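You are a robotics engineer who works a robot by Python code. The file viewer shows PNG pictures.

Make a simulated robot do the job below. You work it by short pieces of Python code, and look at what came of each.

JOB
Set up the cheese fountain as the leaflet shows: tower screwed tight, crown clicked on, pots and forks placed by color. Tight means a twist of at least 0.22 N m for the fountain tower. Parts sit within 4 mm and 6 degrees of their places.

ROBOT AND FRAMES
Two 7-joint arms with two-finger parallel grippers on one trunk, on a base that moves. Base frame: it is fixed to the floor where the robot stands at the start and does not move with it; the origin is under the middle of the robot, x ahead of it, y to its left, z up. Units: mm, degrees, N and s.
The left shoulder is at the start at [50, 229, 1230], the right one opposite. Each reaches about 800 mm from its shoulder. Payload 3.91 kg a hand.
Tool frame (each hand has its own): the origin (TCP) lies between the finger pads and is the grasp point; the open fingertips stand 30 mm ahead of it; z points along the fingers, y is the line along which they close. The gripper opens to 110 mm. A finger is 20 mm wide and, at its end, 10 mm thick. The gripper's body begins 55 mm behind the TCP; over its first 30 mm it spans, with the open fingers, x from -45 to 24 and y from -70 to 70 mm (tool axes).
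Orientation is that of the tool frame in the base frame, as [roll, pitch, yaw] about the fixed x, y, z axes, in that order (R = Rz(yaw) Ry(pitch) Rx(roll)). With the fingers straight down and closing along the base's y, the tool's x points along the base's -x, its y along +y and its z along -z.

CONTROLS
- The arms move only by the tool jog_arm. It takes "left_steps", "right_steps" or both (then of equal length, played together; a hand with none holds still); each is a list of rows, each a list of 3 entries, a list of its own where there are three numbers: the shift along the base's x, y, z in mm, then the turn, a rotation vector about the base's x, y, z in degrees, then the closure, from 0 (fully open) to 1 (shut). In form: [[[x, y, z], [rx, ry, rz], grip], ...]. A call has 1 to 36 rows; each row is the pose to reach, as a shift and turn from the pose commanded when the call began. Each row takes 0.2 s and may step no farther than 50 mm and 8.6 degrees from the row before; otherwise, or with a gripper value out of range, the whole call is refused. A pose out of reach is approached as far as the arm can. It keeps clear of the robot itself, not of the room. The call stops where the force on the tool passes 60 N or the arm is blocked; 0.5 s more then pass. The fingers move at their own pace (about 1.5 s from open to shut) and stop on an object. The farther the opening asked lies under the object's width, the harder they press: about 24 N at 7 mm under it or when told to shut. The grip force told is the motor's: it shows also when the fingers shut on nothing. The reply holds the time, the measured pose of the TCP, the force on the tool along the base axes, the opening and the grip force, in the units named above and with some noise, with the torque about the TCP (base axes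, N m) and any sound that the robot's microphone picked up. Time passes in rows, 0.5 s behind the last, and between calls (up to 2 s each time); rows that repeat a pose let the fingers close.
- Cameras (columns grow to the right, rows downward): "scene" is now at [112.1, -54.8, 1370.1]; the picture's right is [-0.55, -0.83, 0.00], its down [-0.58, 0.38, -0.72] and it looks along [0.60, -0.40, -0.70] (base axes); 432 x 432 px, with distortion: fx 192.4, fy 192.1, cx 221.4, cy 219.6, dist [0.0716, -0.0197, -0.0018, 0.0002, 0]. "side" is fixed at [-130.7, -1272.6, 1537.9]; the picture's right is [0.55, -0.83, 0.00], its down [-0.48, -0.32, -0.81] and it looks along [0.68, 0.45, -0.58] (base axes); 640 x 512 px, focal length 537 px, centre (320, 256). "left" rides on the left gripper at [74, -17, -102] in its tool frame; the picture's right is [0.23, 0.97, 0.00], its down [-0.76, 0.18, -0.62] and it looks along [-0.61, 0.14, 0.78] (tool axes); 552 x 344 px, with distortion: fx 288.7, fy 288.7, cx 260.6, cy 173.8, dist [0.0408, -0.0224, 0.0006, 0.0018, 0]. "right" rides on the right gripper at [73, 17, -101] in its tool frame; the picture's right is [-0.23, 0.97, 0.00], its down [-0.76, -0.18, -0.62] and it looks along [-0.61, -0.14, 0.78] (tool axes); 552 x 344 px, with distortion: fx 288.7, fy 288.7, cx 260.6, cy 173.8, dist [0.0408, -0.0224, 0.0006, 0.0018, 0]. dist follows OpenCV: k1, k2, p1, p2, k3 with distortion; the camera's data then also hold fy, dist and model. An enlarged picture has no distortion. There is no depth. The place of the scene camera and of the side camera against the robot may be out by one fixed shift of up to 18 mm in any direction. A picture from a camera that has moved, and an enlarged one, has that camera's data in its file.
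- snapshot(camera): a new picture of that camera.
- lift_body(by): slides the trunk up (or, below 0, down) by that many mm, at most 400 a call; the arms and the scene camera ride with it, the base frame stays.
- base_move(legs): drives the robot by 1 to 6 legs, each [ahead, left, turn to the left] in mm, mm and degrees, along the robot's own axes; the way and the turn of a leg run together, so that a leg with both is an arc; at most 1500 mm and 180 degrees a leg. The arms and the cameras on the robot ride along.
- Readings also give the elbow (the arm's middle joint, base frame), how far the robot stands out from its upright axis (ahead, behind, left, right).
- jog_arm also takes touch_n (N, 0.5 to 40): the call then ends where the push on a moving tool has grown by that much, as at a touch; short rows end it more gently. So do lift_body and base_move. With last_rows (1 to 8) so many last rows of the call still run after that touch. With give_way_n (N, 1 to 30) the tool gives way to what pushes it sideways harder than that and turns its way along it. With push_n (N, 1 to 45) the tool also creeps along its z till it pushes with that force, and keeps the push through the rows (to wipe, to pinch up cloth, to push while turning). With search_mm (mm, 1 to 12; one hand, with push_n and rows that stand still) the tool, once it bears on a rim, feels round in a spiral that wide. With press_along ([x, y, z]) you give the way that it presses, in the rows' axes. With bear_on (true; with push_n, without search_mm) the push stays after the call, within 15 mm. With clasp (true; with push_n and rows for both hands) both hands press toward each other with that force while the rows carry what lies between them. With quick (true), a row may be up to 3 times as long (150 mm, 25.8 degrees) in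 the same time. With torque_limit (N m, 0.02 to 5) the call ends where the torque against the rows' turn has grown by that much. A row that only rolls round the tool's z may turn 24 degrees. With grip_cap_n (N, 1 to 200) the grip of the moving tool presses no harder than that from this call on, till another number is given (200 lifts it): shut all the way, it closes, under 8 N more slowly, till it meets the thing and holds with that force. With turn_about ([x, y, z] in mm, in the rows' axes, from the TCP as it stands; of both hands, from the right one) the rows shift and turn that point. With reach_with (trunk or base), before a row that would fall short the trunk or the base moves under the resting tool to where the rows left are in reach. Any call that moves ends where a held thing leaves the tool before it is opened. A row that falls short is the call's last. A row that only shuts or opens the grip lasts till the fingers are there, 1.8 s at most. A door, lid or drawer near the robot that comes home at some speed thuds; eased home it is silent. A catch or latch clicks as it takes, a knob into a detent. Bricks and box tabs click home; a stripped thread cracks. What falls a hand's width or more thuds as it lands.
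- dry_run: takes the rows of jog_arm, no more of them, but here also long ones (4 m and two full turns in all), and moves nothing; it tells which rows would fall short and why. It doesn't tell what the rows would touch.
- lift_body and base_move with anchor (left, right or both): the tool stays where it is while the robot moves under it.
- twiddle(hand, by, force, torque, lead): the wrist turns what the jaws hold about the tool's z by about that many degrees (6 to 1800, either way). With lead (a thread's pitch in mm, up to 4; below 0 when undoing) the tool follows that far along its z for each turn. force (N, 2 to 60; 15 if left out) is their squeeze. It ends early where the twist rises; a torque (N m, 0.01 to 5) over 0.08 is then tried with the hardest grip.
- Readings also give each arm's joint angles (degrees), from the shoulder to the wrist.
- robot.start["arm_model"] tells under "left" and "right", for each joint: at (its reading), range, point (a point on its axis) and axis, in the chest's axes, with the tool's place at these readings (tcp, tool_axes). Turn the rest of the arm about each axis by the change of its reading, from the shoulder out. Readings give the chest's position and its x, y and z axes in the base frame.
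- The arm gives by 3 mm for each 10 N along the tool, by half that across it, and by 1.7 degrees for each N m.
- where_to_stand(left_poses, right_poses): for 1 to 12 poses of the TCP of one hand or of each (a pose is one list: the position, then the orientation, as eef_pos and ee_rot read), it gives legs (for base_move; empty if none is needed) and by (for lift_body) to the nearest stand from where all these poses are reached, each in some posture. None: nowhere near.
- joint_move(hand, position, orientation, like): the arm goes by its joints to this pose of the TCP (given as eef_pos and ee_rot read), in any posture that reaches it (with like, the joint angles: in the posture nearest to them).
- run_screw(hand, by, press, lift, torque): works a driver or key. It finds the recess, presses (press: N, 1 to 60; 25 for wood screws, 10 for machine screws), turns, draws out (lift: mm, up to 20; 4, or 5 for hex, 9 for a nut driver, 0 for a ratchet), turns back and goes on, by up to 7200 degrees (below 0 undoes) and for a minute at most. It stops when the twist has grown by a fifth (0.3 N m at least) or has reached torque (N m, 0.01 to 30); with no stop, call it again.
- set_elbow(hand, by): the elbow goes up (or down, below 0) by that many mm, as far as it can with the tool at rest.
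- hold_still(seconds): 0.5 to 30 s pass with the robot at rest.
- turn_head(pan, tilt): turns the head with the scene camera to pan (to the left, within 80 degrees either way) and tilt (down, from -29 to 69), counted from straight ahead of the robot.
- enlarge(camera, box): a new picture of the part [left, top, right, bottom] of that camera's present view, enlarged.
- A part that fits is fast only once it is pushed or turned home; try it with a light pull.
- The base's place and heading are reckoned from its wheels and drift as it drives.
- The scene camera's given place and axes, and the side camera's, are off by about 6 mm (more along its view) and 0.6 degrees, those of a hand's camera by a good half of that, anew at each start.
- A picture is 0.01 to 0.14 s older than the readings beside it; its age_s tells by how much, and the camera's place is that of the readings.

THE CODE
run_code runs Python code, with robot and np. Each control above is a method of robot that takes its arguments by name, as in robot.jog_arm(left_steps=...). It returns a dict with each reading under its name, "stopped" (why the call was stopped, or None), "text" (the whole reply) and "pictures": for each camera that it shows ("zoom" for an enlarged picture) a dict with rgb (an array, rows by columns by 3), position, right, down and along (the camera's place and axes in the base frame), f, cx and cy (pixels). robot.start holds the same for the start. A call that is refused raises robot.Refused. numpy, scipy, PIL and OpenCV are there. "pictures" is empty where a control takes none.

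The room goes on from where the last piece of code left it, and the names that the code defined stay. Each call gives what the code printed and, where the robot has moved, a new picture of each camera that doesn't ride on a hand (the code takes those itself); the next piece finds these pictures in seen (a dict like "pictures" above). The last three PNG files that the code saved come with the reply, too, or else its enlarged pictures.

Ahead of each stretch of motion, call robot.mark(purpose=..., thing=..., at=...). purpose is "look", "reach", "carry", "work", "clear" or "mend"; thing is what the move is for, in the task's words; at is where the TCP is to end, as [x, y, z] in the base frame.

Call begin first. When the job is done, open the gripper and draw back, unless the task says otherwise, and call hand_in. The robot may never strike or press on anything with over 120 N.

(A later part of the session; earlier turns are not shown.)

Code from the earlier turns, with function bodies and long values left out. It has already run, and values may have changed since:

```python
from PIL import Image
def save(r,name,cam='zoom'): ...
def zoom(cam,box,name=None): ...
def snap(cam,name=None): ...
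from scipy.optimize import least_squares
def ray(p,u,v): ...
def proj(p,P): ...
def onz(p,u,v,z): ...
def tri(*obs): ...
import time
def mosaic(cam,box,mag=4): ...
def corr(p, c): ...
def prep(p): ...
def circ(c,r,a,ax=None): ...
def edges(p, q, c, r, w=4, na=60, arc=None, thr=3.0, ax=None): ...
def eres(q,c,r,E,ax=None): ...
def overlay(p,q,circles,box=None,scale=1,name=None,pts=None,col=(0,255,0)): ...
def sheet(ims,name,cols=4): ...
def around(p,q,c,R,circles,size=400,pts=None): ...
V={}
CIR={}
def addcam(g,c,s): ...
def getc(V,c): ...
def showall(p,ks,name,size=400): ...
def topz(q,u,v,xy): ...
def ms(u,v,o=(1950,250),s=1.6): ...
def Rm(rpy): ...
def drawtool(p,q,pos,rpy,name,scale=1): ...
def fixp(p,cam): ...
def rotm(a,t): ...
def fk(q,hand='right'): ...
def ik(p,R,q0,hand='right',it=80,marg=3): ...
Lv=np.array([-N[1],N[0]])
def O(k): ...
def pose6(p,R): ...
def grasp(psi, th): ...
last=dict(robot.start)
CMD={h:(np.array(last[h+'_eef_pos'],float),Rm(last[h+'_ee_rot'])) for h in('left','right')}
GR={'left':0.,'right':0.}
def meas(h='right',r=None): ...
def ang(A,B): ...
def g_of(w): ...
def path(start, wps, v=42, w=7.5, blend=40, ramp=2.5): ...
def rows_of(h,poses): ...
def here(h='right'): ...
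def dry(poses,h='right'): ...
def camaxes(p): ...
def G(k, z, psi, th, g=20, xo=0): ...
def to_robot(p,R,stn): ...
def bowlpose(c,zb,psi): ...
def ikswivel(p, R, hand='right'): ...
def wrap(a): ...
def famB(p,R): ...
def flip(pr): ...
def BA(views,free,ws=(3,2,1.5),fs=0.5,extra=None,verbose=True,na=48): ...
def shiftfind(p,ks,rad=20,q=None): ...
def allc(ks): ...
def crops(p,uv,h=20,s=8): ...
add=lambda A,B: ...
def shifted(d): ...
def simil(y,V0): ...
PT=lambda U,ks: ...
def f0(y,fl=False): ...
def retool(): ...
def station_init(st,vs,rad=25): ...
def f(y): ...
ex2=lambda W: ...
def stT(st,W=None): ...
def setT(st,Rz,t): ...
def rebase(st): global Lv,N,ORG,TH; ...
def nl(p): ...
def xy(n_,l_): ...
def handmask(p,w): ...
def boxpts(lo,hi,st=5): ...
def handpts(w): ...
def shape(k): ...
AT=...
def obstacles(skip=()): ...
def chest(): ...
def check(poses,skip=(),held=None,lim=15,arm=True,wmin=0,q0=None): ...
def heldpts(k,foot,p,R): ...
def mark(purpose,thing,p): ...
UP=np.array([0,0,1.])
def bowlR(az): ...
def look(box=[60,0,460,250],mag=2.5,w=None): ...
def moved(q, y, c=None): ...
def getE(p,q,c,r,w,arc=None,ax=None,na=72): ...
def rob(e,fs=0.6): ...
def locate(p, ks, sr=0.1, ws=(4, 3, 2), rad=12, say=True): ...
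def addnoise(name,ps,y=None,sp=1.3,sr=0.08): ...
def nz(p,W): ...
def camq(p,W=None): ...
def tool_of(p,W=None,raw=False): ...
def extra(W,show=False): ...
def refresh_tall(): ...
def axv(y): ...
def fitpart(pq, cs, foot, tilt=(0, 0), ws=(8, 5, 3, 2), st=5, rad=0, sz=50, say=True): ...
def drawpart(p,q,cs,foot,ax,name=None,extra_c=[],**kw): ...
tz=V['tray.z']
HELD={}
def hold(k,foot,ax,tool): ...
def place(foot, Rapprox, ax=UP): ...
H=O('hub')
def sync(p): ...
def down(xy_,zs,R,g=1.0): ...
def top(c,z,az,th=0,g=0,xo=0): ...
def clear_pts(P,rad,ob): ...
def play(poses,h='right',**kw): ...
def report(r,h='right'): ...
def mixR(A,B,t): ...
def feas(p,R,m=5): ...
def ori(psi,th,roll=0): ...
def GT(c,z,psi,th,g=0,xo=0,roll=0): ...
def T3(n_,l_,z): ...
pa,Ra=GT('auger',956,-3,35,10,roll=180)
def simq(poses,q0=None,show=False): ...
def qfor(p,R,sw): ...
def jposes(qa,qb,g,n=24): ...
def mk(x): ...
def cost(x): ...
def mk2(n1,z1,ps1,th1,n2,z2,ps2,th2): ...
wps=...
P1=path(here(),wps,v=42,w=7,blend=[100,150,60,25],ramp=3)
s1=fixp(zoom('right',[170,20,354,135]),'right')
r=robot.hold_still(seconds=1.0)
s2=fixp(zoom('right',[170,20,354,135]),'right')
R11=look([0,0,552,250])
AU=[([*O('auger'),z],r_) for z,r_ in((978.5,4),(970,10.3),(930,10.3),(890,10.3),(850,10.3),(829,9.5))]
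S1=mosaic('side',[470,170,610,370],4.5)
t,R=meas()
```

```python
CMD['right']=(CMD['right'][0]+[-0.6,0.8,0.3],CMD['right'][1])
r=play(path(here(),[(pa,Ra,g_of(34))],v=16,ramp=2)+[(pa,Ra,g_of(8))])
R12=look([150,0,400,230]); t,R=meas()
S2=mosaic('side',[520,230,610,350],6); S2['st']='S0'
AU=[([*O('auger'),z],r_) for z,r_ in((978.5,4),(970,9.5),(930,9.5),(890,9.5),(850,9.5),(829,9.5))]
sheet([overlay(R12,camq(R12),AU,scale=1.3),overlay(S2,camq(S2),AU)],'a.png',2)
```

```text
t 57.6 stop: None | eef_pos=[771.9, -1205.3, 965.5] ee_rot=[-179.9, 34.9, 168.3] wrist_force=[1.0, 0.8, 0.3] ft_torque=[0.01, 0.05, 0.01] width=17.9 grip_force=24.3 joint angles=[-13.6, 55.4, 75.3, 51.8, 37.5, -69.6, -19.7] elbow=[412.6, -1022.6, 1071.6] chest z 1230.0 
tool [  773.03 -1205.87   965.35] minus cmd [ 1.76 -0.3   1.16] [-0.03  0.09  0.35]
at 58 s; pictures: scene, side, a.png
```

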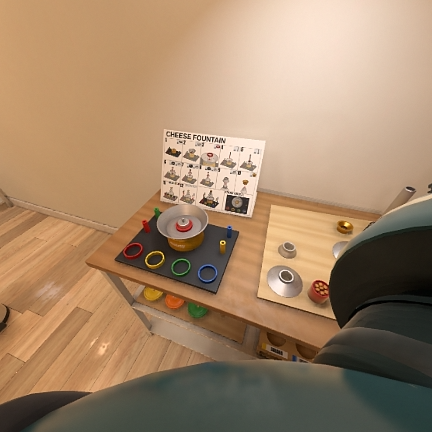

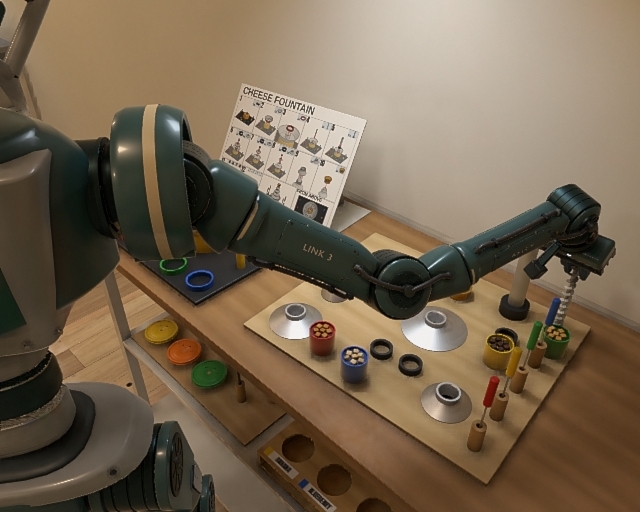

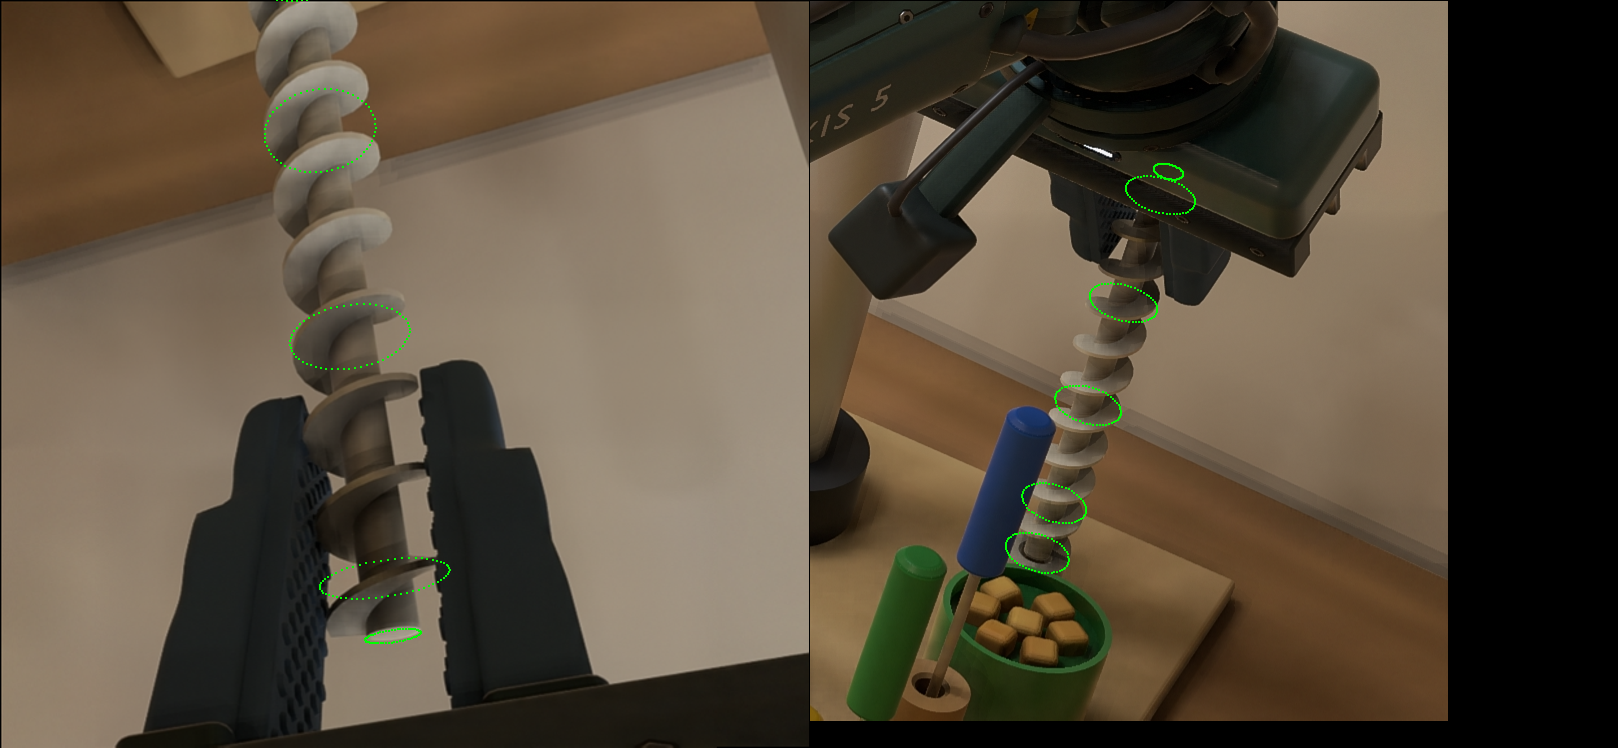

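```python
t=(meas()[0]+tool_of(R12)[0])/2; R=mixR(meas()[1],CMD['right'][1],0.5)
hold('auger',np.r_[O('auger'),tz],UP,(t,R)); CMD['right']=(t,R); gs=GR['right']; print(HELD['foot'],HELD['ax'])
zp=910
def PH(foot,psi,th,roll,g=None): return (*place(foot,ori(psi,th,roll)),GR['right'] if g is None else g)
for psi_end in(70,90):
    wps=[PH([*O('auger'),885],-3,35,180),PH(T3(880,-1000,900),0,35,180),PH(T3(720,-700,900),35,35,180),PH(T3(675,-460,950),psi_end-10,35,180),PH([*H,950],psi_end,35,180),PH([*H,zp+10],psi_end,35,180)]
    P1=path(here(),wps,v=36,w=6,blend=[35,90,120,60,22],ramp=3)
    qe=check(P1[2:],held=HELD['pts'],wmin=18,lim=25); dry(P1); print(feas(*wps[-1][:2]))
```

```text
[ 85.66  -0.13 130.52] [-0.57 -0.   -0.82]
clear: held-hub 12.5@0.99, held-bowl 18.4@0.99
joints end [ 45.  27. -22. 101.  39. -97.  12.] min [ -19.   27.  -22.   55.   37. -111.  -17.] max [ 48.  59.  83. 141.  48. -76.  25.] err 0.2
30 rows: every row is in reach
d 420 sw -20..125 at 50: [ 52.  37. -36. 101.  49. -88.  21.] ez 1088
clear: held-hub 12.5@0.99, held-bowl 18.4@0.99
joints end [ 46.  29. -19.  95.  52. -94.  -9.] min [ -19.   29.  -19.   55.   37. -110.  -17.] max [ 49.  59.  83. 139.  59. -76.  12.] err 0.2
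30 rows: every row is in reach
d 441 sw 5..125 at 50: [ 53.  40. -34.  95.  63. -84.  -3.] ez 1095
at 58 s; pictures: scene, side
```

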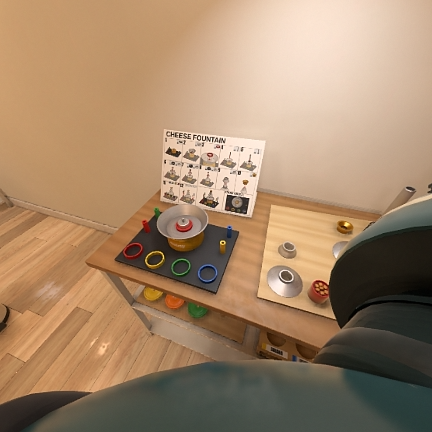

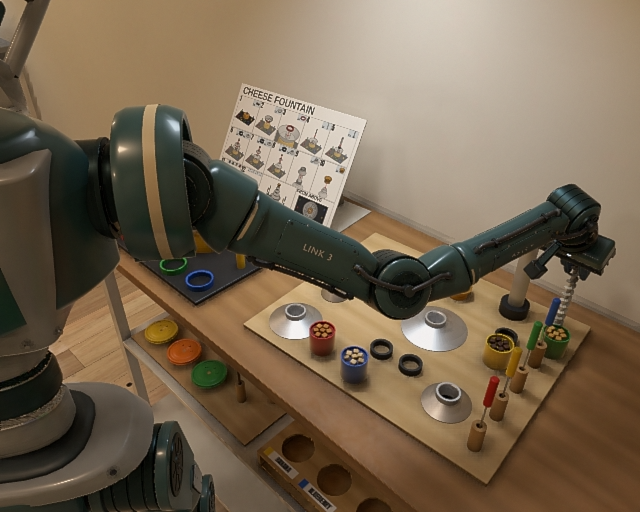

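```python
def glide(poses,tail=(16,10,6,3.2,1.2,0)):
    # replace the end of a path by a slow run-in with the given remaining path lengths
    P=np.array([p for p,_,_ in poses]); s_=np.r_[0,np.cumsum(np.linalg.norm(np.diff(P,axis=0),axis=1))]; rem=s_[-1]-s_
    keep=[x for x,r_ in zip(poses,rem) if r_>tail[0]+7]; out=list(keep)
    for d in tail:
        i=min(len(poses)-2,max(0,np.searchsorted(s_,s_[-1]-d)-1)); t=np.clip((s_[-1]-d-s_[i])/max(1e-6,s_[i+1]-s_[i]),0,1)
        out.append((P[i]+(P[i+1]-P[i])*t,mixR(poses[i][1],poses[i+1][1],t),poses[i][2]+(poses[i+1][2]-poses[i][2])*t))
    return out
wps=[PH([*O('auger'),880],-3,35,180),PH(T3(885,-1000,888),0,35,180),PH(T3(790,-700,885),35,35,180),PH(T3(690,-470,945),75,35,180),PH([*H-4*Lv,948],85,35,180),PH([*H,zp+8],85,35,180)]
P1=glide(path(here(),wps,v=38,w=6,blend=[35,90,120,60,22],ramp=2.5))
qe=check(P1[2:],held=HELD['pts'],wmin=18,lim=25); t=dry(P1)
```

```text
clear: held-hub 10.8@0.99, held-bowl 16.4@0.99
joints end [ 46.  29. -20.  97.  49. -94.  -4.] min [ -19.   29.  -20.   57.   37. -103.  -16.] max [ 48.  58.  82. 129.  57. -78.   9.] err 0.2
31 rows: every row is in reach
at 58 s; pictures: scene, side
```

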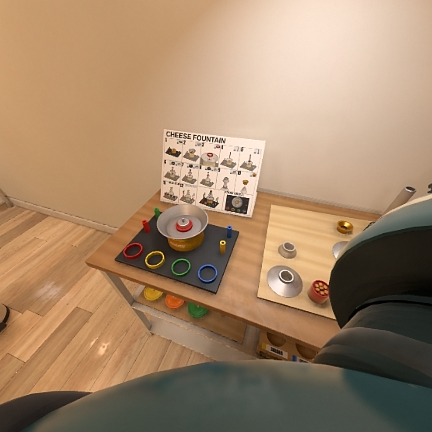

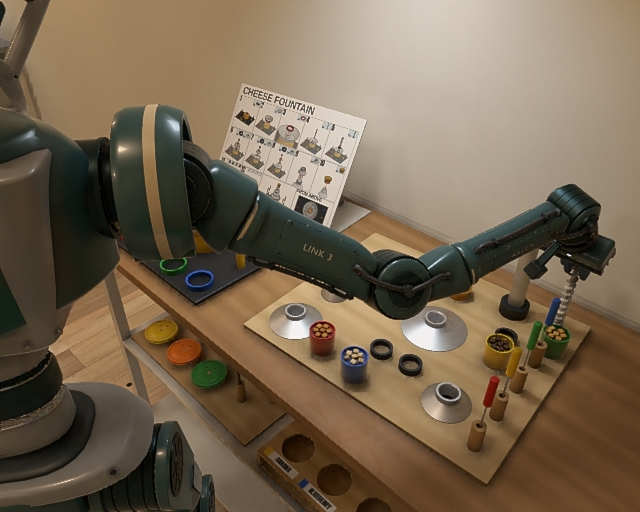

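```python
mark('carry','auger',PH([*H,894],85,35,180)[0]); r=play(P1); print('read-cmd',meas()[0]-CMD['right'][0])
R13=look([0,0,552,250]); C13=mosaic('scene',[150,160,220,245],6); C13['st']='Ac'
t,R=meas(); f_=t+R@HELD['foot']; ax=R@HELD['ax']; print(f_-[*H,zp],ax)
AUG=[(0,9.5,None),(20,9.5,None),(60,9.5,None),(100,9.5,None),(140,9.5,None),(169,4,None)]
a=drawpart(C13,camq(C13),AUG,f_,ax,None,allc(['hubtop','b2'])+[([*H,zp],3)],scale=2)
b=overlay(C13,camq(C13),[],scale=2); sheet([a,b],'a.png',2)
drawpart(R13,camq(R13),AUG,tool_of(R13)[0]+tool_of(R13)[1]@HELD['foot'],tool_of(R13)[1]@HELD['ax'],'b.png',allc(['hG','hR','b2']));
```

```text
t 64.1 stop: None | eef_pos=[617.5, -435.0, 1074.8] ee_rot=[-179.7, 35.0, -103.8] wrist_force=[0.0, -0.4, -0.2] ft_torque=[0.03, 0.0, 0.01] width=17.8 grip_force=23.7 joint angles=[47.2, 31.7, -24.0, 97.5, 51.4, -91.5, -0.9] elbow=[511.9, -777.1, 1063.2] chest z 1230.4 
read-cmd [-1.12  2.14  0.75]
tool [ 616.51 -436.53 1072.63] minus cmd [-2.1   0.61 -1.42] [-0.03 -0.11 -0.01]
[-0.54  2.13  8.75] [-0.  0.  1.]
at 64 s; pictures: scene, side, a.png, b.png
```

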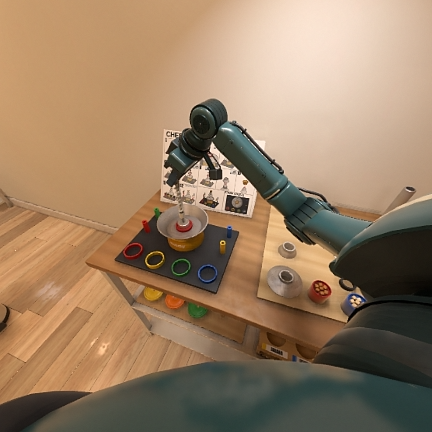

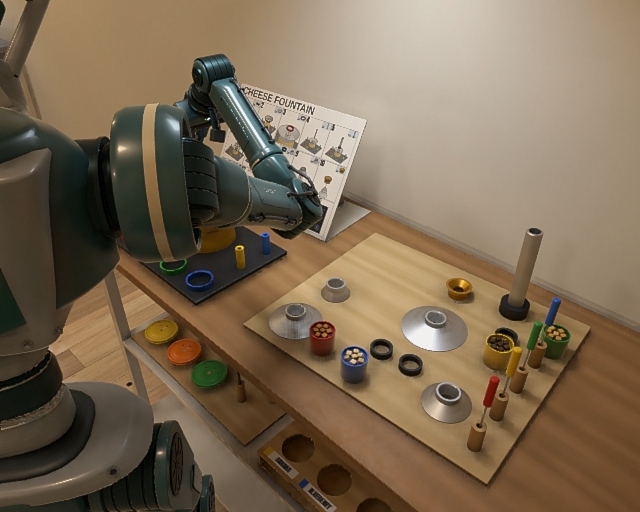

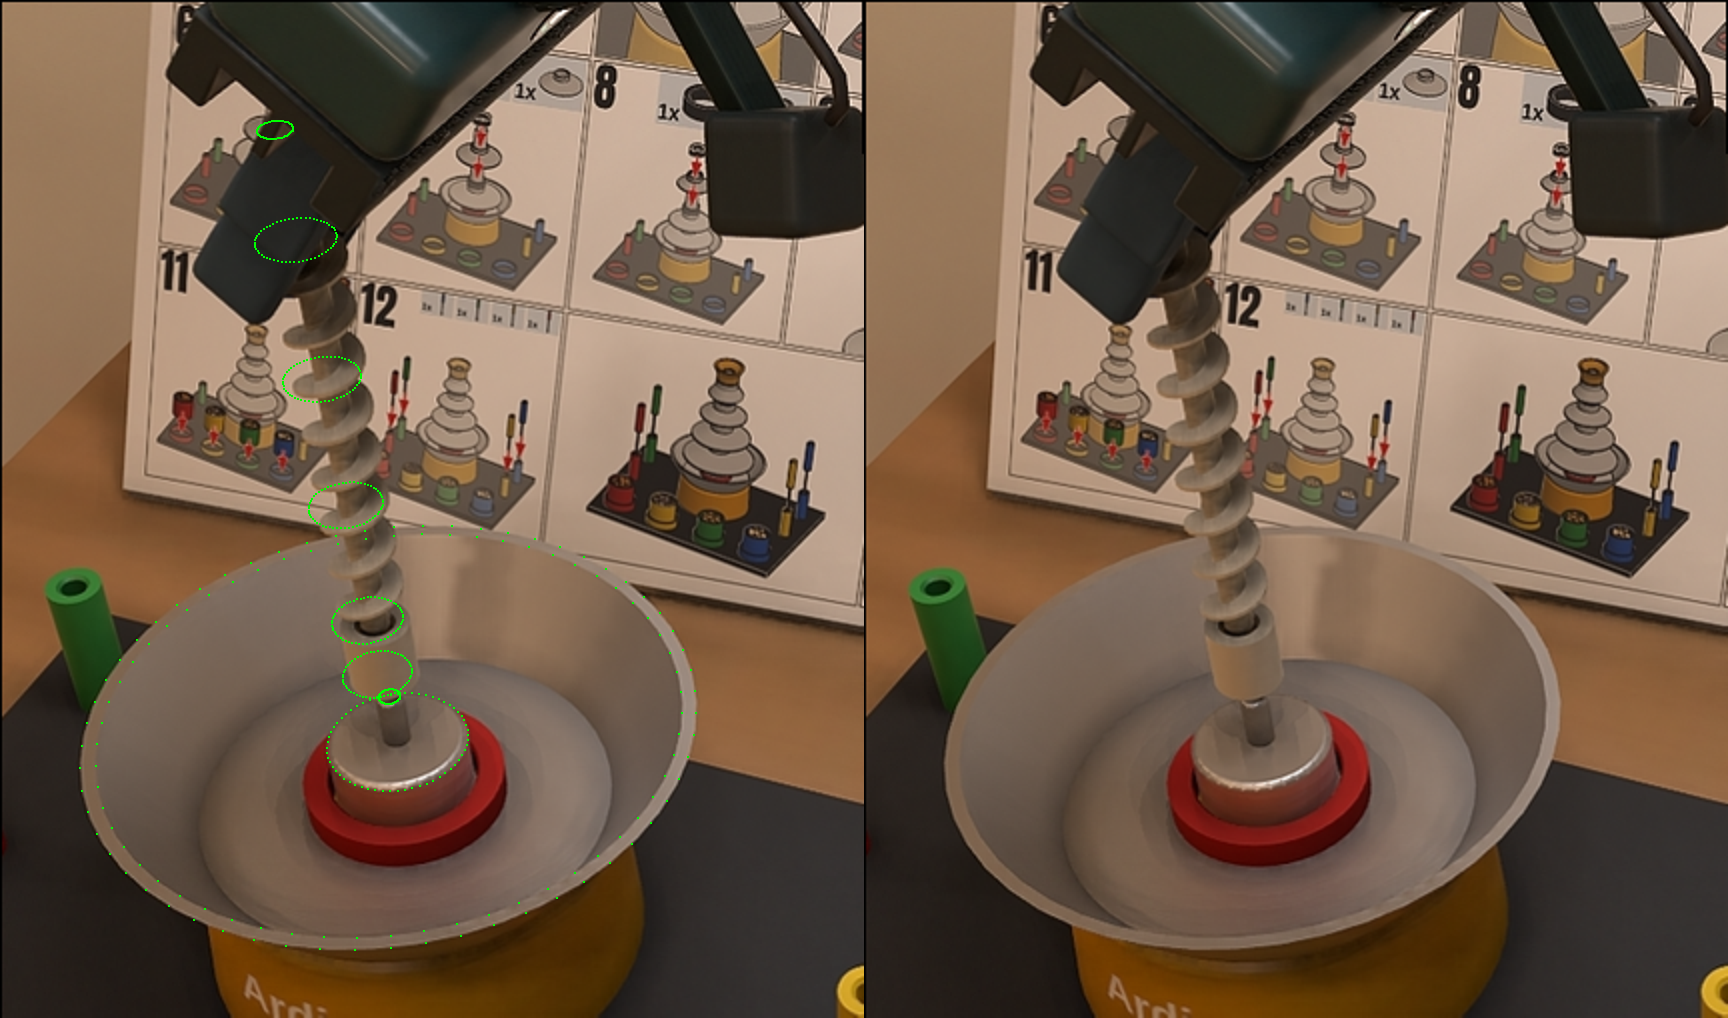

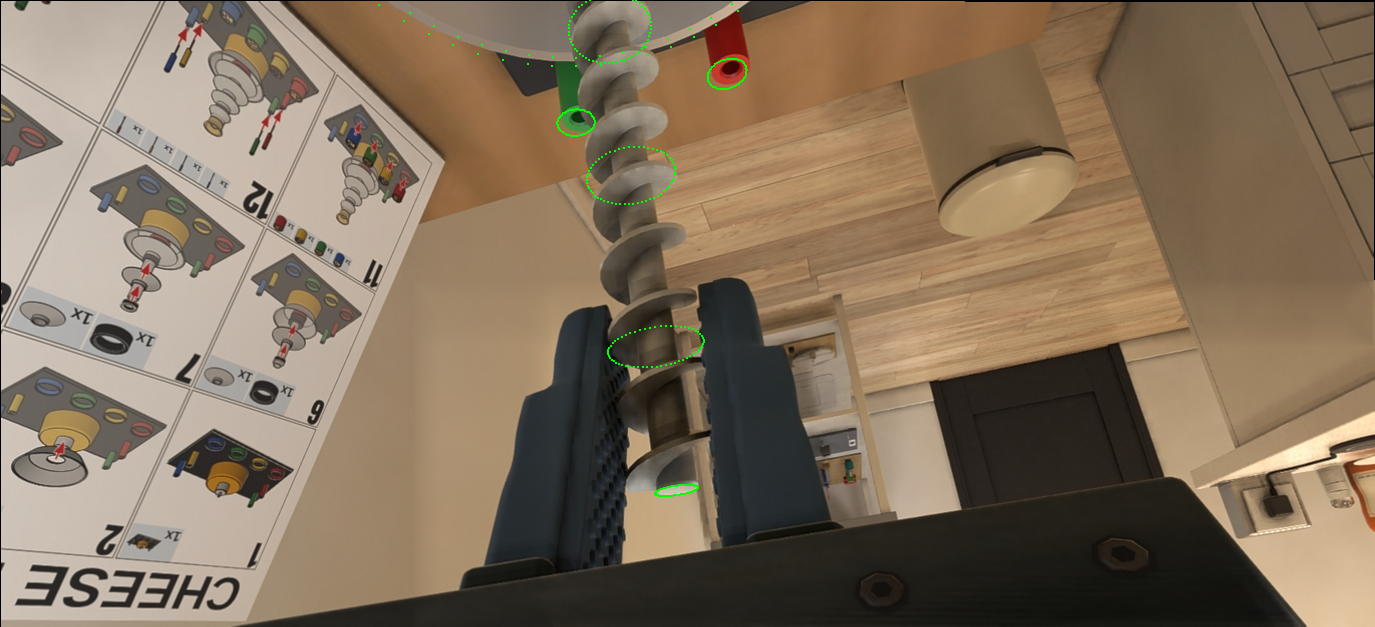

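```python
def locate_scene(p,ks,ws=(3,2,1.5),say=True):
    q0=camq(p); y=np.zeros(6); cs=[(getc(V,c),c[3]) for k in ks for c in CIR[k]]
    for w in ws:
        q=moved(q0,y); ob=[(c,r,getE(p,q,c,r,w,arc)) for (c,r),arc in cs]; ob=[o for o in ob if len(o[2])]
        ee=lambda y:np.concatenate([eres(moved(q0,y),*o) for o in ob])
        y=least_squares(lambda y:np.r_[rob(ee(y)),y[:3]/1.0,y[3:]/0.03],y).x
    p['q']=moved(q0,y)
    if say: print('scene off',y.round(2),'res',round(float(np.median(np.abs(ee(y)))),2))
locate_scene(C13,['b2','b2f','hG','hubtop'])
CIR['b2far']=[('b2','b2.z','bowl.ro',(140,220)),('b2','b2.z','bowl.ri',(140,220))]
locate(R13,['hR','b2far'],0.05,rad=10); print('located-read',R13['tool'][0]-meas()[0])
t,R=R13['tool']; print('foot by hand',t+R@HELD['foot']-[*H,zp])
t,R=meas(); fr=t+R@HELD['foot']+[0,-1.35,-0.2]; print('foot by reading',fr-[*H,zp])
SL=[(0,9.5,(-80,80)),(20,9.5,(-120,120))]
f_,ax=fitpart([(C13,C13['q'])],SL,fr+[0.4,-0.6,0],ws=(3,2,1.5),st=0.05,sz=0.01); print('foot by scene',f_-[*H,zp])
q=C13['q']; u=proj(q,[*H,zp+5])[0]
drawpart(C13,q,SL,f_,ax,'a.png',[([*H,zp],2.5),([*H,894],4),([*H,892.5],19.9)],box=[u[0]-50,u[1]-60,u[0]+50,u[1]+60],scale=8);
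```

```text
scene off [-0.09  0.05 -0.03  0.   -0.   -0.01] res 0.14
located: off [ 2.04 -0.68  1.89  0.03  0.   -0.02] sd [0.35 1.11 1.06 0.04 0.05 0.05] res 0.2 n 95 tool [ 618.55 -437.21 1074.52]
located-read [ 1.05 -2.21 -0.28]
foot by hand [ 0.22 -0.09  8.47]
foot by reading [-0.54  0.78  8.55]
part: foot [ 618.88 -432.98  918.55] tilt [ 0. -0.] sd [0.16 0.13 0.01 0.05 0.05] res 0.21 n 79
foot by scene [-1.08 -0.22  8.55]
at 64 s; pictures: a.png
```

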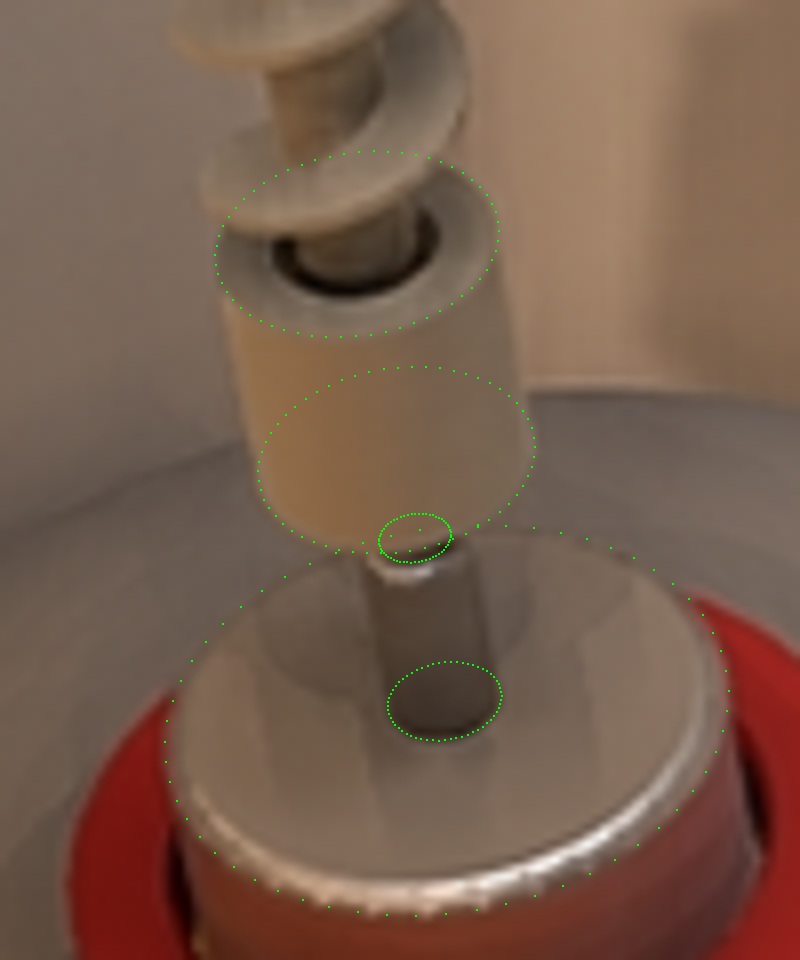

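```python
R=CMD['right'][1]; CMD['right']=(np.array([H[0]-0.4,H[1],918.5])-R@HELD['foot'],R); gs=GR['right']
r=play(down(H,[916,913,910.5,908.5,906.5,904,901,898,896,894.5,893.3,892.5],R,gs),touch_n=3.5)
C14=mosaic('scene',[150,160,220,245],6); C14['st']='Ac'; locate_scene(C14,['b2','b2f','hG'])
t,R=meas(); fr=t+R@HELD['foot']+[0,-1.35,-0.2]; print('foot by reading',fr-[*H,894])
u=proj(C14['q'],[*H,930])[0]; drawpart(C14,C14['q'],SL,np.r_[H,894],UP,'a.png',box=[u[0]-80,u[1]-130,u[0]+80,u[1]+90],scale=4);
```

```text
t 67.0 stop: stopped in row 12 (right hand): the force on the tool changed by as much as was asked; the commanded pose now lies on the row's line, as far along as the tool got | eef_pos=[617.3, -437.0, 1050.9] ee_rot=[-179.6, 35.1, -103.9] wrist_force=[-0.9, 0.8, 0.7] ft_torque=[0.05, 0.02, -0.01] width=17.8 grip_force=23.8 joint angles=[44.1, 32.0, -24.3, 97.5, 50.4, -88.5, -1.7] elbow=[502.4, -785.3, 1054.3] chest z 1230.4 
  off by [-1.32  0.14  2.35] 0.37
scene off [-0.07  0.11  0.01  0.   -0.   -0.01] res 0.12
foot by reading [-0.45 -1.01  0.66]
at 67 s; pictures: scene, side, a.png
```

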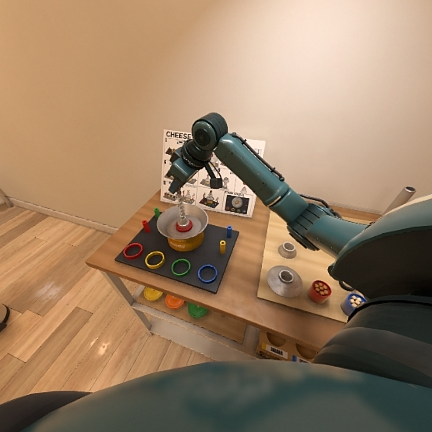

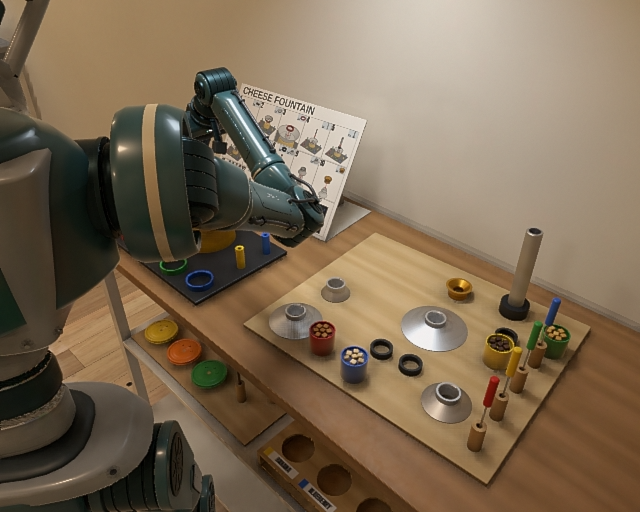

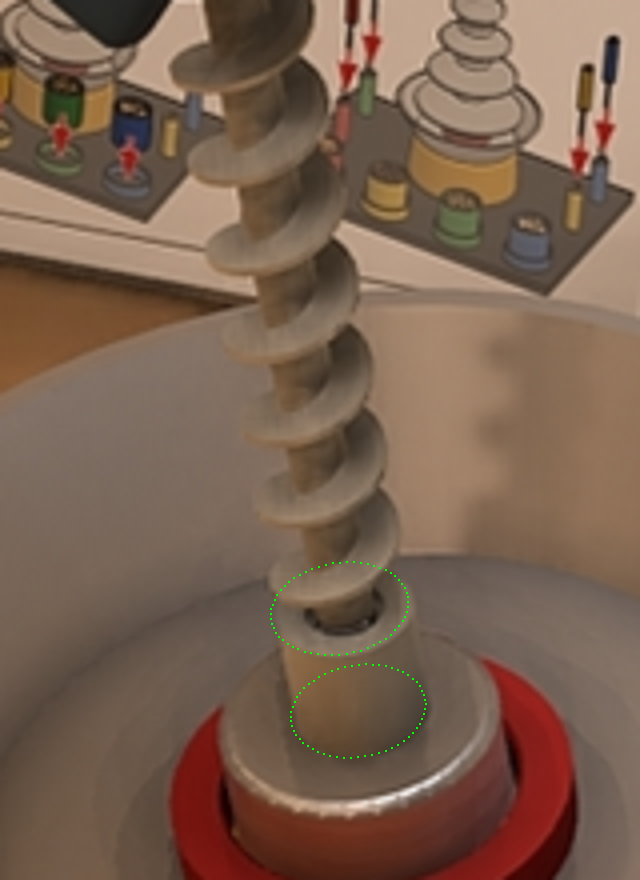

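```python
p0,R0_=CMD['right']; p0=p0+[0,-1.0,0]; CMD['right']=(p0,R0_); AT['auger']=np.r_[H,894]
pa=p0-52*R0_[:,2]
mark('clear','auger',pa); r=play([(p0,R0_,g_of(38))]+path((p0,R0_,g_of(38)),[(pa,R0_,g_of(44))],v=24,ramp=1.5))
R15=look([0,0,552,250]); C15=mosaic('scene',[150,160,220,245],6); C15['st']='Ac'; locate_scene(C15,['b2','b2f','hG'])
locate(R15,['hR','hG','b2far'],0.05,rad=10); print('located-read',R15['tool'][0]-meas()[0])
drawpart(C15,C15['q'],AUG,np.r_[H,894],UP,'a.png',scale=2); drawpart(R15,R15['q'],AUG,np.r_[H,894],UP,'b.png',allc(['hG','hR','b2']));
```

```text
t 68.7 stop: None | eef_pos=[610.3, -467.7, 1092.1] ee_rot=[-179.6, 35.1, -103.9] wrist_force=[0.2, 0.3, -0.2] ft_torque=[0.0, 0.02, -0.01] width=43.3 grip_force=0.0 joint angles=[45.2, 35.7, -20.7, 103.8, 54.9, -94.7, 0.8] elbow=[514.2, -798.1, 1066.4] chest z 1230.4 
tool [ 610.47 -468.15 1090.87] minus cmd [ 0.71 -1.21 -2.57] [-0.02  0.12  0.07]
scene off [-0.11  0.06 -0.01  0.   -0.   -0.01] res 0.12
located: off [ 0.98 -0.89  0.99  0.02 -0.01 -0.01] sd [0.33 0.67 0.63 0.04 0.05 0.05] res 0.21 n 170 tool [ 611.45 -469.04 1091.86]
located-read [ 1.15 -1.34 -0.24]
at 69 s; pictures: scene, side, a.png, b.png
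```

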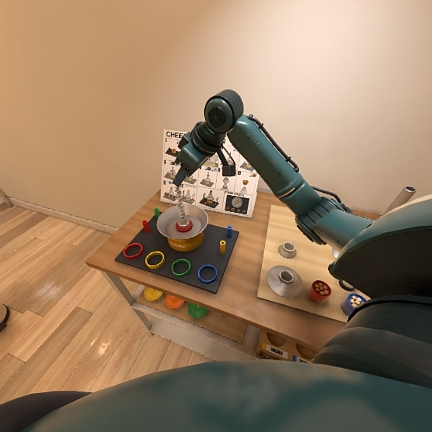

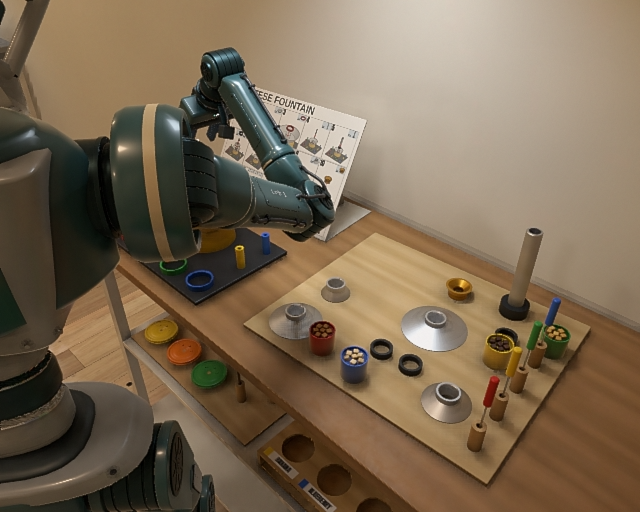

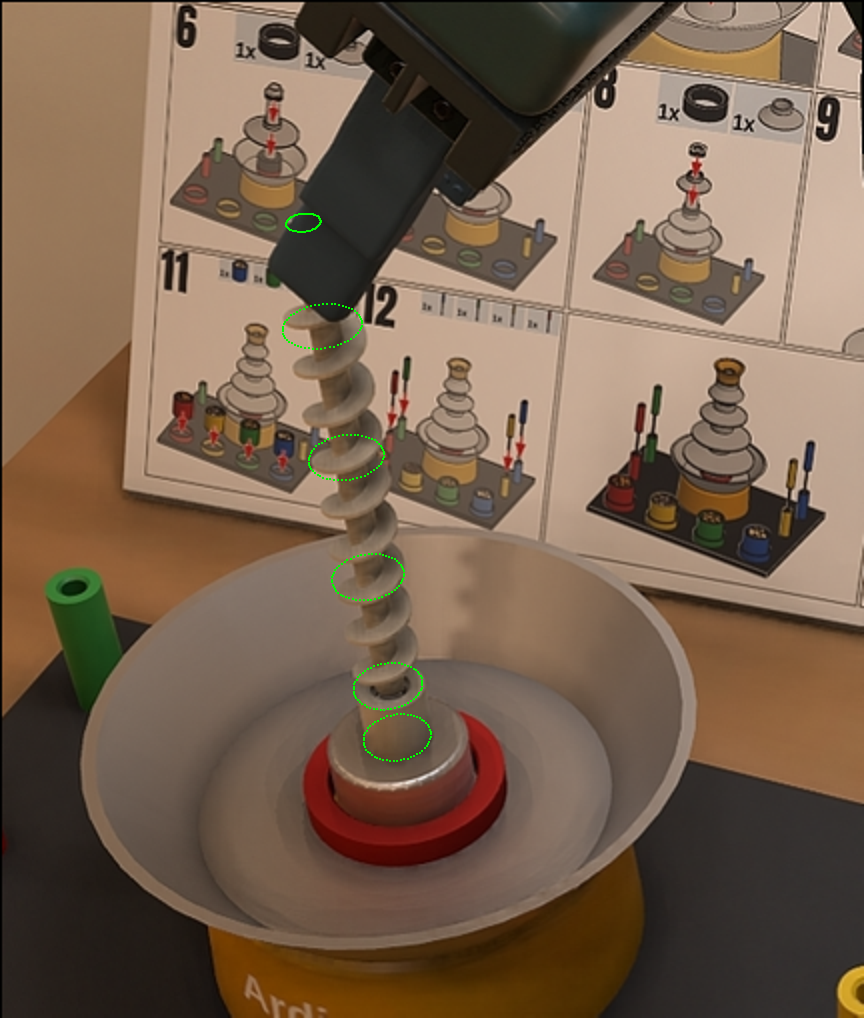

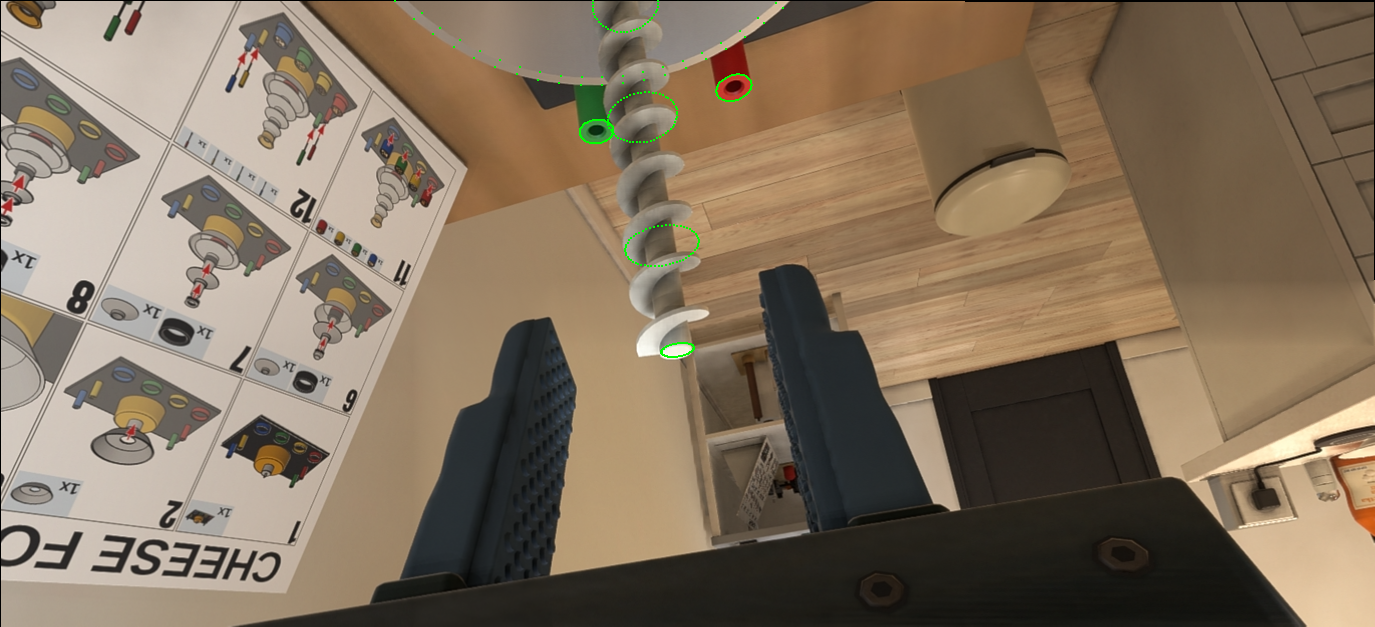

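```python
sync(R15)
pt,Rt=GT('tower',974,-30,22,8); print(feas(pt,Rt))
wps=[(T3(700,-480,1060),ori(70,35,160),g_of(50)),(T3(770,-700,1000),ori(25,35,90),g_of(54)),(T3(890,-925,1075),ori(-25,25,15),g_of(54)),(pt-85*Rt[:,2],Rt,g_of(54)),(pt-52*Rt[:,2],Rt,g_of(54))]
P1=glide(path(here(),wps,v=42,w=7.5,blend=[80,150,60,20],ramp=2),(10,5,1.6,0))
qe=check(P1+[(pt,Rt,g_of(54))],lim=25); dry(P1+[(pt,Rt,g_of(54))])
# the carry, ahead of time
keepH,keepAT=dict(HELD),dict(AT); hold('tower',AT['tower'],UP,(pt,Rt))
def towerpath(start):
    wps=[PH([*O('tower'),870],-30,22,0,.8),PH(T3(850,-720,890),0,22,0,.8),PH(T3(740,-480,1030),25,22,0,.8),PH([*H-4*Lv,1100],35,22,0,.8),PH([*H,1068],35,22,0,.8)]
    return glide(path(start,wps,v=40,w=6,blend=[35,150,100,25],ramp=2.5),(12,7,3.5,1.2,0))
P2=towerpath((pt,Rt,.8)); check(P2[2:],held=HELD['pts'],wmin=29,lim=25,q0=qe); print(feas(*P2[-1][:2])); simq(P2,qe,True)
HELD.update(keepH); AT.update(keepAT)
```

```text
d 547 sw 10..85 at 50: [ -17.   63.   51.   61.   39.  -84. -147.] ez 1106
clear: fing-tower 12.3@0.96, fing-auger 20.3@0.0
joints end [ -50.   73.   55.   61.   64.  -71. -137.] min [ -53.   37.  -20.   61.   52.  -95. -137.] max [ 44.  73.  75. 129.  64. -71.   0.] err 0.2
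23 rows: every row is in reach
clear: held-auger 18.4@0.99
joints end [ -62.  146.   81.   79.   91.  -91. -119.] min [ -62.   69.   63.   66.   60.  -93. -139.] max [ -50.  146.   82.  113.   98.  -81. -112.] err 0.2
d 495 sw 70..130 at 70: [  96.   32.  -64.   79.   69. -109. -122.] ez 1269
[ 955. -976.] 989 [ -50.   73.   57.   61.   63.  -73. -137.] 1174 0.1
[ 955. -976.] 1013 [ -51.   73.   62.   62.   62.  -77. -138.] 1176 0.1
[ 950. -965.] 1039 [ -51.   73.   67.   66.   60.  -82. -139.] 1177 0.2
[ 936. -932.] 1045 [ -52.   71.   68.   75.   59.  -85. -137.] 1172 0.0
[ 921. -896.] 1048 [ -52.   70.   68.   83.   60.  -86. -134.] 1169 0.0
[ 906. -860.] 1051 [ -52.   69.   67.   90.   61.  -88. -132.] 1168 0.0
[ 891. -824.] 1054 [ -52.   70.   66.   95.   62.  -89. -129.] 1170 0.0
[ 876. -789.] 1060 [ -52.   72.   64.  100.   63.  -89. -127.] 1175 0.0
[ 861. -754.] 1067 [ -52.   74.   63.  105.   65.  -90. -125.] 1182 0.0
[ 846. -720.] 1077 [ -52.   77.   62.  108.   67.  -91. -122.] 1192 0.0
[ 831. -686.] 1089 [ -51.   82.   62.  110.   69.  -91. -120.] 1205 0.0
[ 816. -654.] 1104 [ -51.   86.   62.  112.   72.  -91. -117.] 1221 0.0
[ 802. -622.] 1120 [ -50.   92.   62.  113.   75.  -91. -115.] 1240 0.0
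[ 787. -590.] 1138 [ -50.   97.   63.  112.   79.  -91. -113.] 1260 0.0
[ 773. -558.] 1157 [ -50.  103.   64.  111.   82.  -91. -112.] 1281 0.0
[ 759. -527.] 1175 [ -50.  109.   65.  109.   86.  -90. -112.] 1301 0.0
[ 745. -494.] 1193 [ -50.  116.   66.  106.   89.  -90. -112.] 1321 0.0
[ 733. -461.] 1210 [ -51.  122.   68.  102.   92.  -89. -113.] 1339 0.0
[ 721. -428.] 1226 [ -52.  128.   70.   97.   94.  -89. -114.] 1354 0.0
[ 710. -394.] 1242 [ -53.  135.   71.   91.   96.  -89. -116.] 1367 0.0
[ 699. -359.] 1258 [ -54.  142.   72.   84.   98.  -89. -118.] 1377 0.0
[ 690. -330.] 1266 [ -60.  146.   82.   78.   93.  -93. -120.] 1362 0.2
[ 689. -325.] 1252 [ -62.  146.   82.   78.   92.  -92. -119.] 1356 0.0
[ 689. -324.] 1247 [ -62.  146.   82.   79.   92.  -92. -119.] 1354 0.0
[ 689. -324.] 1244 [ -62.  146.   82.   79.   92.  -91. -119.] 1353 0.0
[ 689. -323.] 1241 [ -62.  146.   82.   79.   91.  -91. -119.] 1352 0.0
[ 689. -323.] 1240 [ -63.  146.   81.   79.   91.  -91. -119.] 1351 0.0
at 69 s; pictures: scene, side
```

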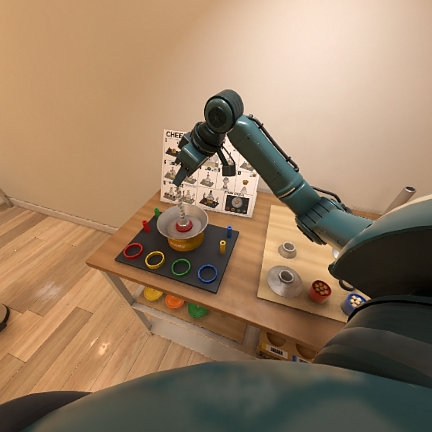

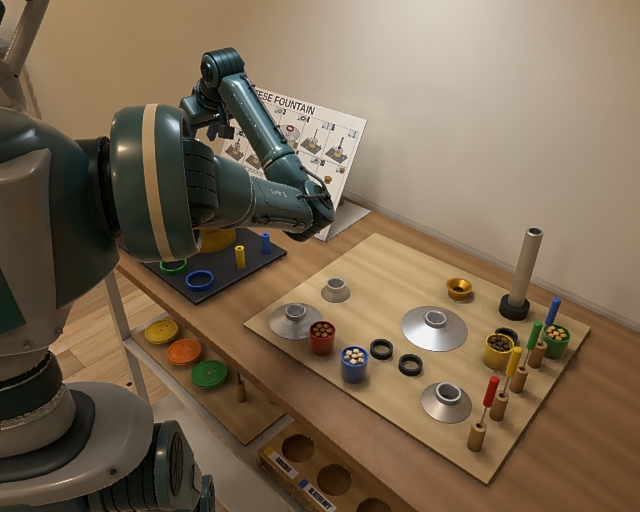

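```python
AXS=np.array([[0,-1,0],[-1,0,0],[0,0,-1],[0,-1,0],[0,0,-1],[0,-1,0],[0,0,-1]],float); PTS=np.array([[50,-164.6,0],[50,-229,0],[50,-229,-93],[70,-229,-310],[50,-229,-406],[50,-229,-610],[50,-229,-665.]])
KS=[np.array([[0,-a[2],a[1]],[a[2],0,-a[0]],[-a[1],a[0],0]]) for a in AXS]; KS2=[K@K for K in KS]; I3=np.eye(3); TA=np.diag([-1.,1,-1])
def fkf(q):
    R=I3; t=np.zeros(3); P=np.empty((7,3)); A=np.empty((7,3)); s_=np.sin(np.radians(q)); c_=1-np.cos(np.radians(q))
    for i in range(7):
        P[i]=R@PTS[i]+t; A[i]=R@AXS[i]; R=R@(I3+s_[i]*KS[i]+c_[i]*KS2[i]); t=P[i]-R@PTS[i]
    return R@[50,-229,-800]+t,R@TA,P,A
def simf(poses,q0):
    c,Rz=chest(); q=np.array(q0,float); qs=[]; em=0; E=[]
    for p,R,g in poses:
        p=Rz.T@(p-c); R=Rz.T@R
        for it in range(3):
            t,Rc,P,A=fkf(q); D=R@Rc.T; e=np.r_[p-t,100*np.array([D[2,1]-D[1,2],D[0,2]-D[2,0],D[1,0]-D[0,1]])]; d=t-P
            J=np.vstack([(A[:,[1,2,0]]*d[:,[2,0,1]]-A[:,[2,0,1]]*d[:,[1,2,0]]).T,200*A.T]); q=q+np.degrees(J.T@np.linalg.solve(J@J.T+150*np.eye(6),e))*(0.5 if it==0 else 1)
        em=max(em,np.linalg.norm(e)); qs.append(q); E.append(Rz@P[3]+c)
    return np.array(qs),em,np.array(E)
def swivel(q):
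    _,_,P,_=fkf(q); u=P[5]-P[1]; u/=np.linalg.norm(u); dn=-UP-u*(-UP@u); dn/=np.linalg.norm(dn); e=P[3]-P[1]; return np.degrees(np.arctan2(e@np.cross(dn,u),e@dn))
def qcost(qs,em,E,swe=None,j6=100):
    return max(0,qs[:,1].max()-66)*1.5+max(0,-j6-qs[:,5].min())*2+max(0,qs[:,3].max()-134)*2+max(0,em-8)+max(0,-160-qs[:,6].min())*2+max(0,-55-qs[:,0].min())*2+max(0,975-E[:,2].min())*0.5+(0 if swe is None else max(0,abs(swivel(qs[-1])-swe[0])-swe[1])*0.5)
def search(mk,lo,hi,cost,n0=80,n1=260,seed=0):
    rng=np.random.default_rng(seed); lo,hi=np.array(lo,float),np.array(hi,float); c=[(cost(mk(x)),i,x) for i,x in enumerate([(lo+hi)/2]+[lo+(hi-lo)*rng.random(len(lo)) for _ in range(n0)])]; cb,_,xb=min(c)
    for i in range(n1):
        x=np.clip(xb+(hi-lo)*(0.2 if i<n1/2 else 0.08)*rng.standard_normal(len(lo))*(rng.random(len(lo))<0.5),lo,hi); c_=cost(mk(x))
        if c_<cb: cb,xb=c_,x
    print('search',round(cb,1),xb.round(0)); return xb
def plen(P): return sum(max(np.linalg.norm(a[0]-b[0])/42,ang(a[1],b[1])/7.5) for a,b in zip(P[1:],P[:-1]))
qn=np.array(last['right_joint angles'])
for th in(22,40):
    pt,Rt=GT('tower',974 if th==22 else 965,-30,th,8)
    def mk(x): return path(here(),[(T3(x[0],-500,x[1]),ori(x[2],x[3],x[4]),g_of(50)),(T3(x[5],-720,x[6]),ori(x[7],x[8],x[9]),g_of(54)),(pt-95*Rt[:,2],Rt,g_of(54)),(pt-52*Rt[:,2],Rt,g_of(54))],v=42,w=7.5,blend=[80,150,40],ramp=2)
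    def cost(P): return qcost(*simf(P,qn),swe=(25,5))+plen(P)
    t0=time.time(); xb=search(mk,[620,980,20,15,90, 660,920,-40,10,20],[740,1070,90,50,180, 850,1050,60,50,170],cost); qs,em,E=simf(mk(xb),qn); print(time.time()-t0,len(qs),qs[-1].round(0),swivel(qs[-1]),qs.min(0).round(0),qs.max(0).round(0))
    globals()[f'xr{th}']=xb
    keepH,keepAT=dict(HELD),dict(AT); hold('tower',AT['tower'],UP,(pt,Rt)); qe=simf(mk(xb)+[(pt-25*Rt[:,2],Rt,0),(pt,Rt,0)],qn)[0][-1]
    def mkc(x): return path((pt,Rt,.8),[PH([*O('tower'),865],-30,th,0,.8),PH(T3(x[0],-720,x[1]),x[2],th,0,.8),PH(T3(x[3],x[4],x[5]),x[6],th,0,.8),PH([*H+x[7]*(-Lv),1095],35,th,0,.8),PH([*H,1068],35,th,0,.8)],v=40,w=6,blend=[35,150,100,20],ramp=2)
    xc=search(mkc,[690,870,-40,640,-560,900,0,5],[860,950,40,760,-450,1080,50,30],lambda P:qcost(*simf(P,qe),j6=112)+plen(P),40,120); qs,em,E=simf(mkc(xc),qe); print(len(qs),qs[-1].round(0),swivel(qs[-1]),qs.min(0).round(0),qs.max(0).round(0))
    globals()[f'xc{th}']=xc; HELD.update(keepH); AT.update(keepAT)
```

```text
search 31.5 [ 709. 1070.   90.   37.  171.  850.  993.   60.   10.   99.]
6.25295352935791 20 [ -33.   66.   61.   70.   48.  -89. -141.] 58.33923158556504 [ -34.   37.  -19.   70.   47. -100. -141.] [ 44.  66.  66. 115.  80. -88.  -1.]
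search 142.9 [ 844.  950.   19.  731. -500. 1071.    6.   25.]
25 [ -52.  149.   64.   79.  103.  -81. -120.] 114.02689629193674 [ -52.   66.   51.   61.   49. -101. -147.] [ -29.  149.   64.  112.  104.  -80. -100.]
search 31.2 [ 645. 1070.   88.   29.  157.  849. 1039.   48.   16.   71.]
7.144998550415039 20 [ -37.   54.   60.   89.   31.  -78. -130.] 59.14776650781468 [ -39.   37.  -20.   89.   31. -100. -130.] [ 44.  66.  64. 125.  78. -78.  -1.]
search 134.5 [ 822.  950.   24.  750. -560. 1071.    0.   30.]
25 [ -52.  143.   65.   97.   80.  -75. -103.] 112.47856501298216 [ -52.   53.   54.   78.   31.  -99. -148.] [-33. 143.  66. 128.  82. -70. -90.]
at 69 s; pictures: none, as the robot has not moved
```

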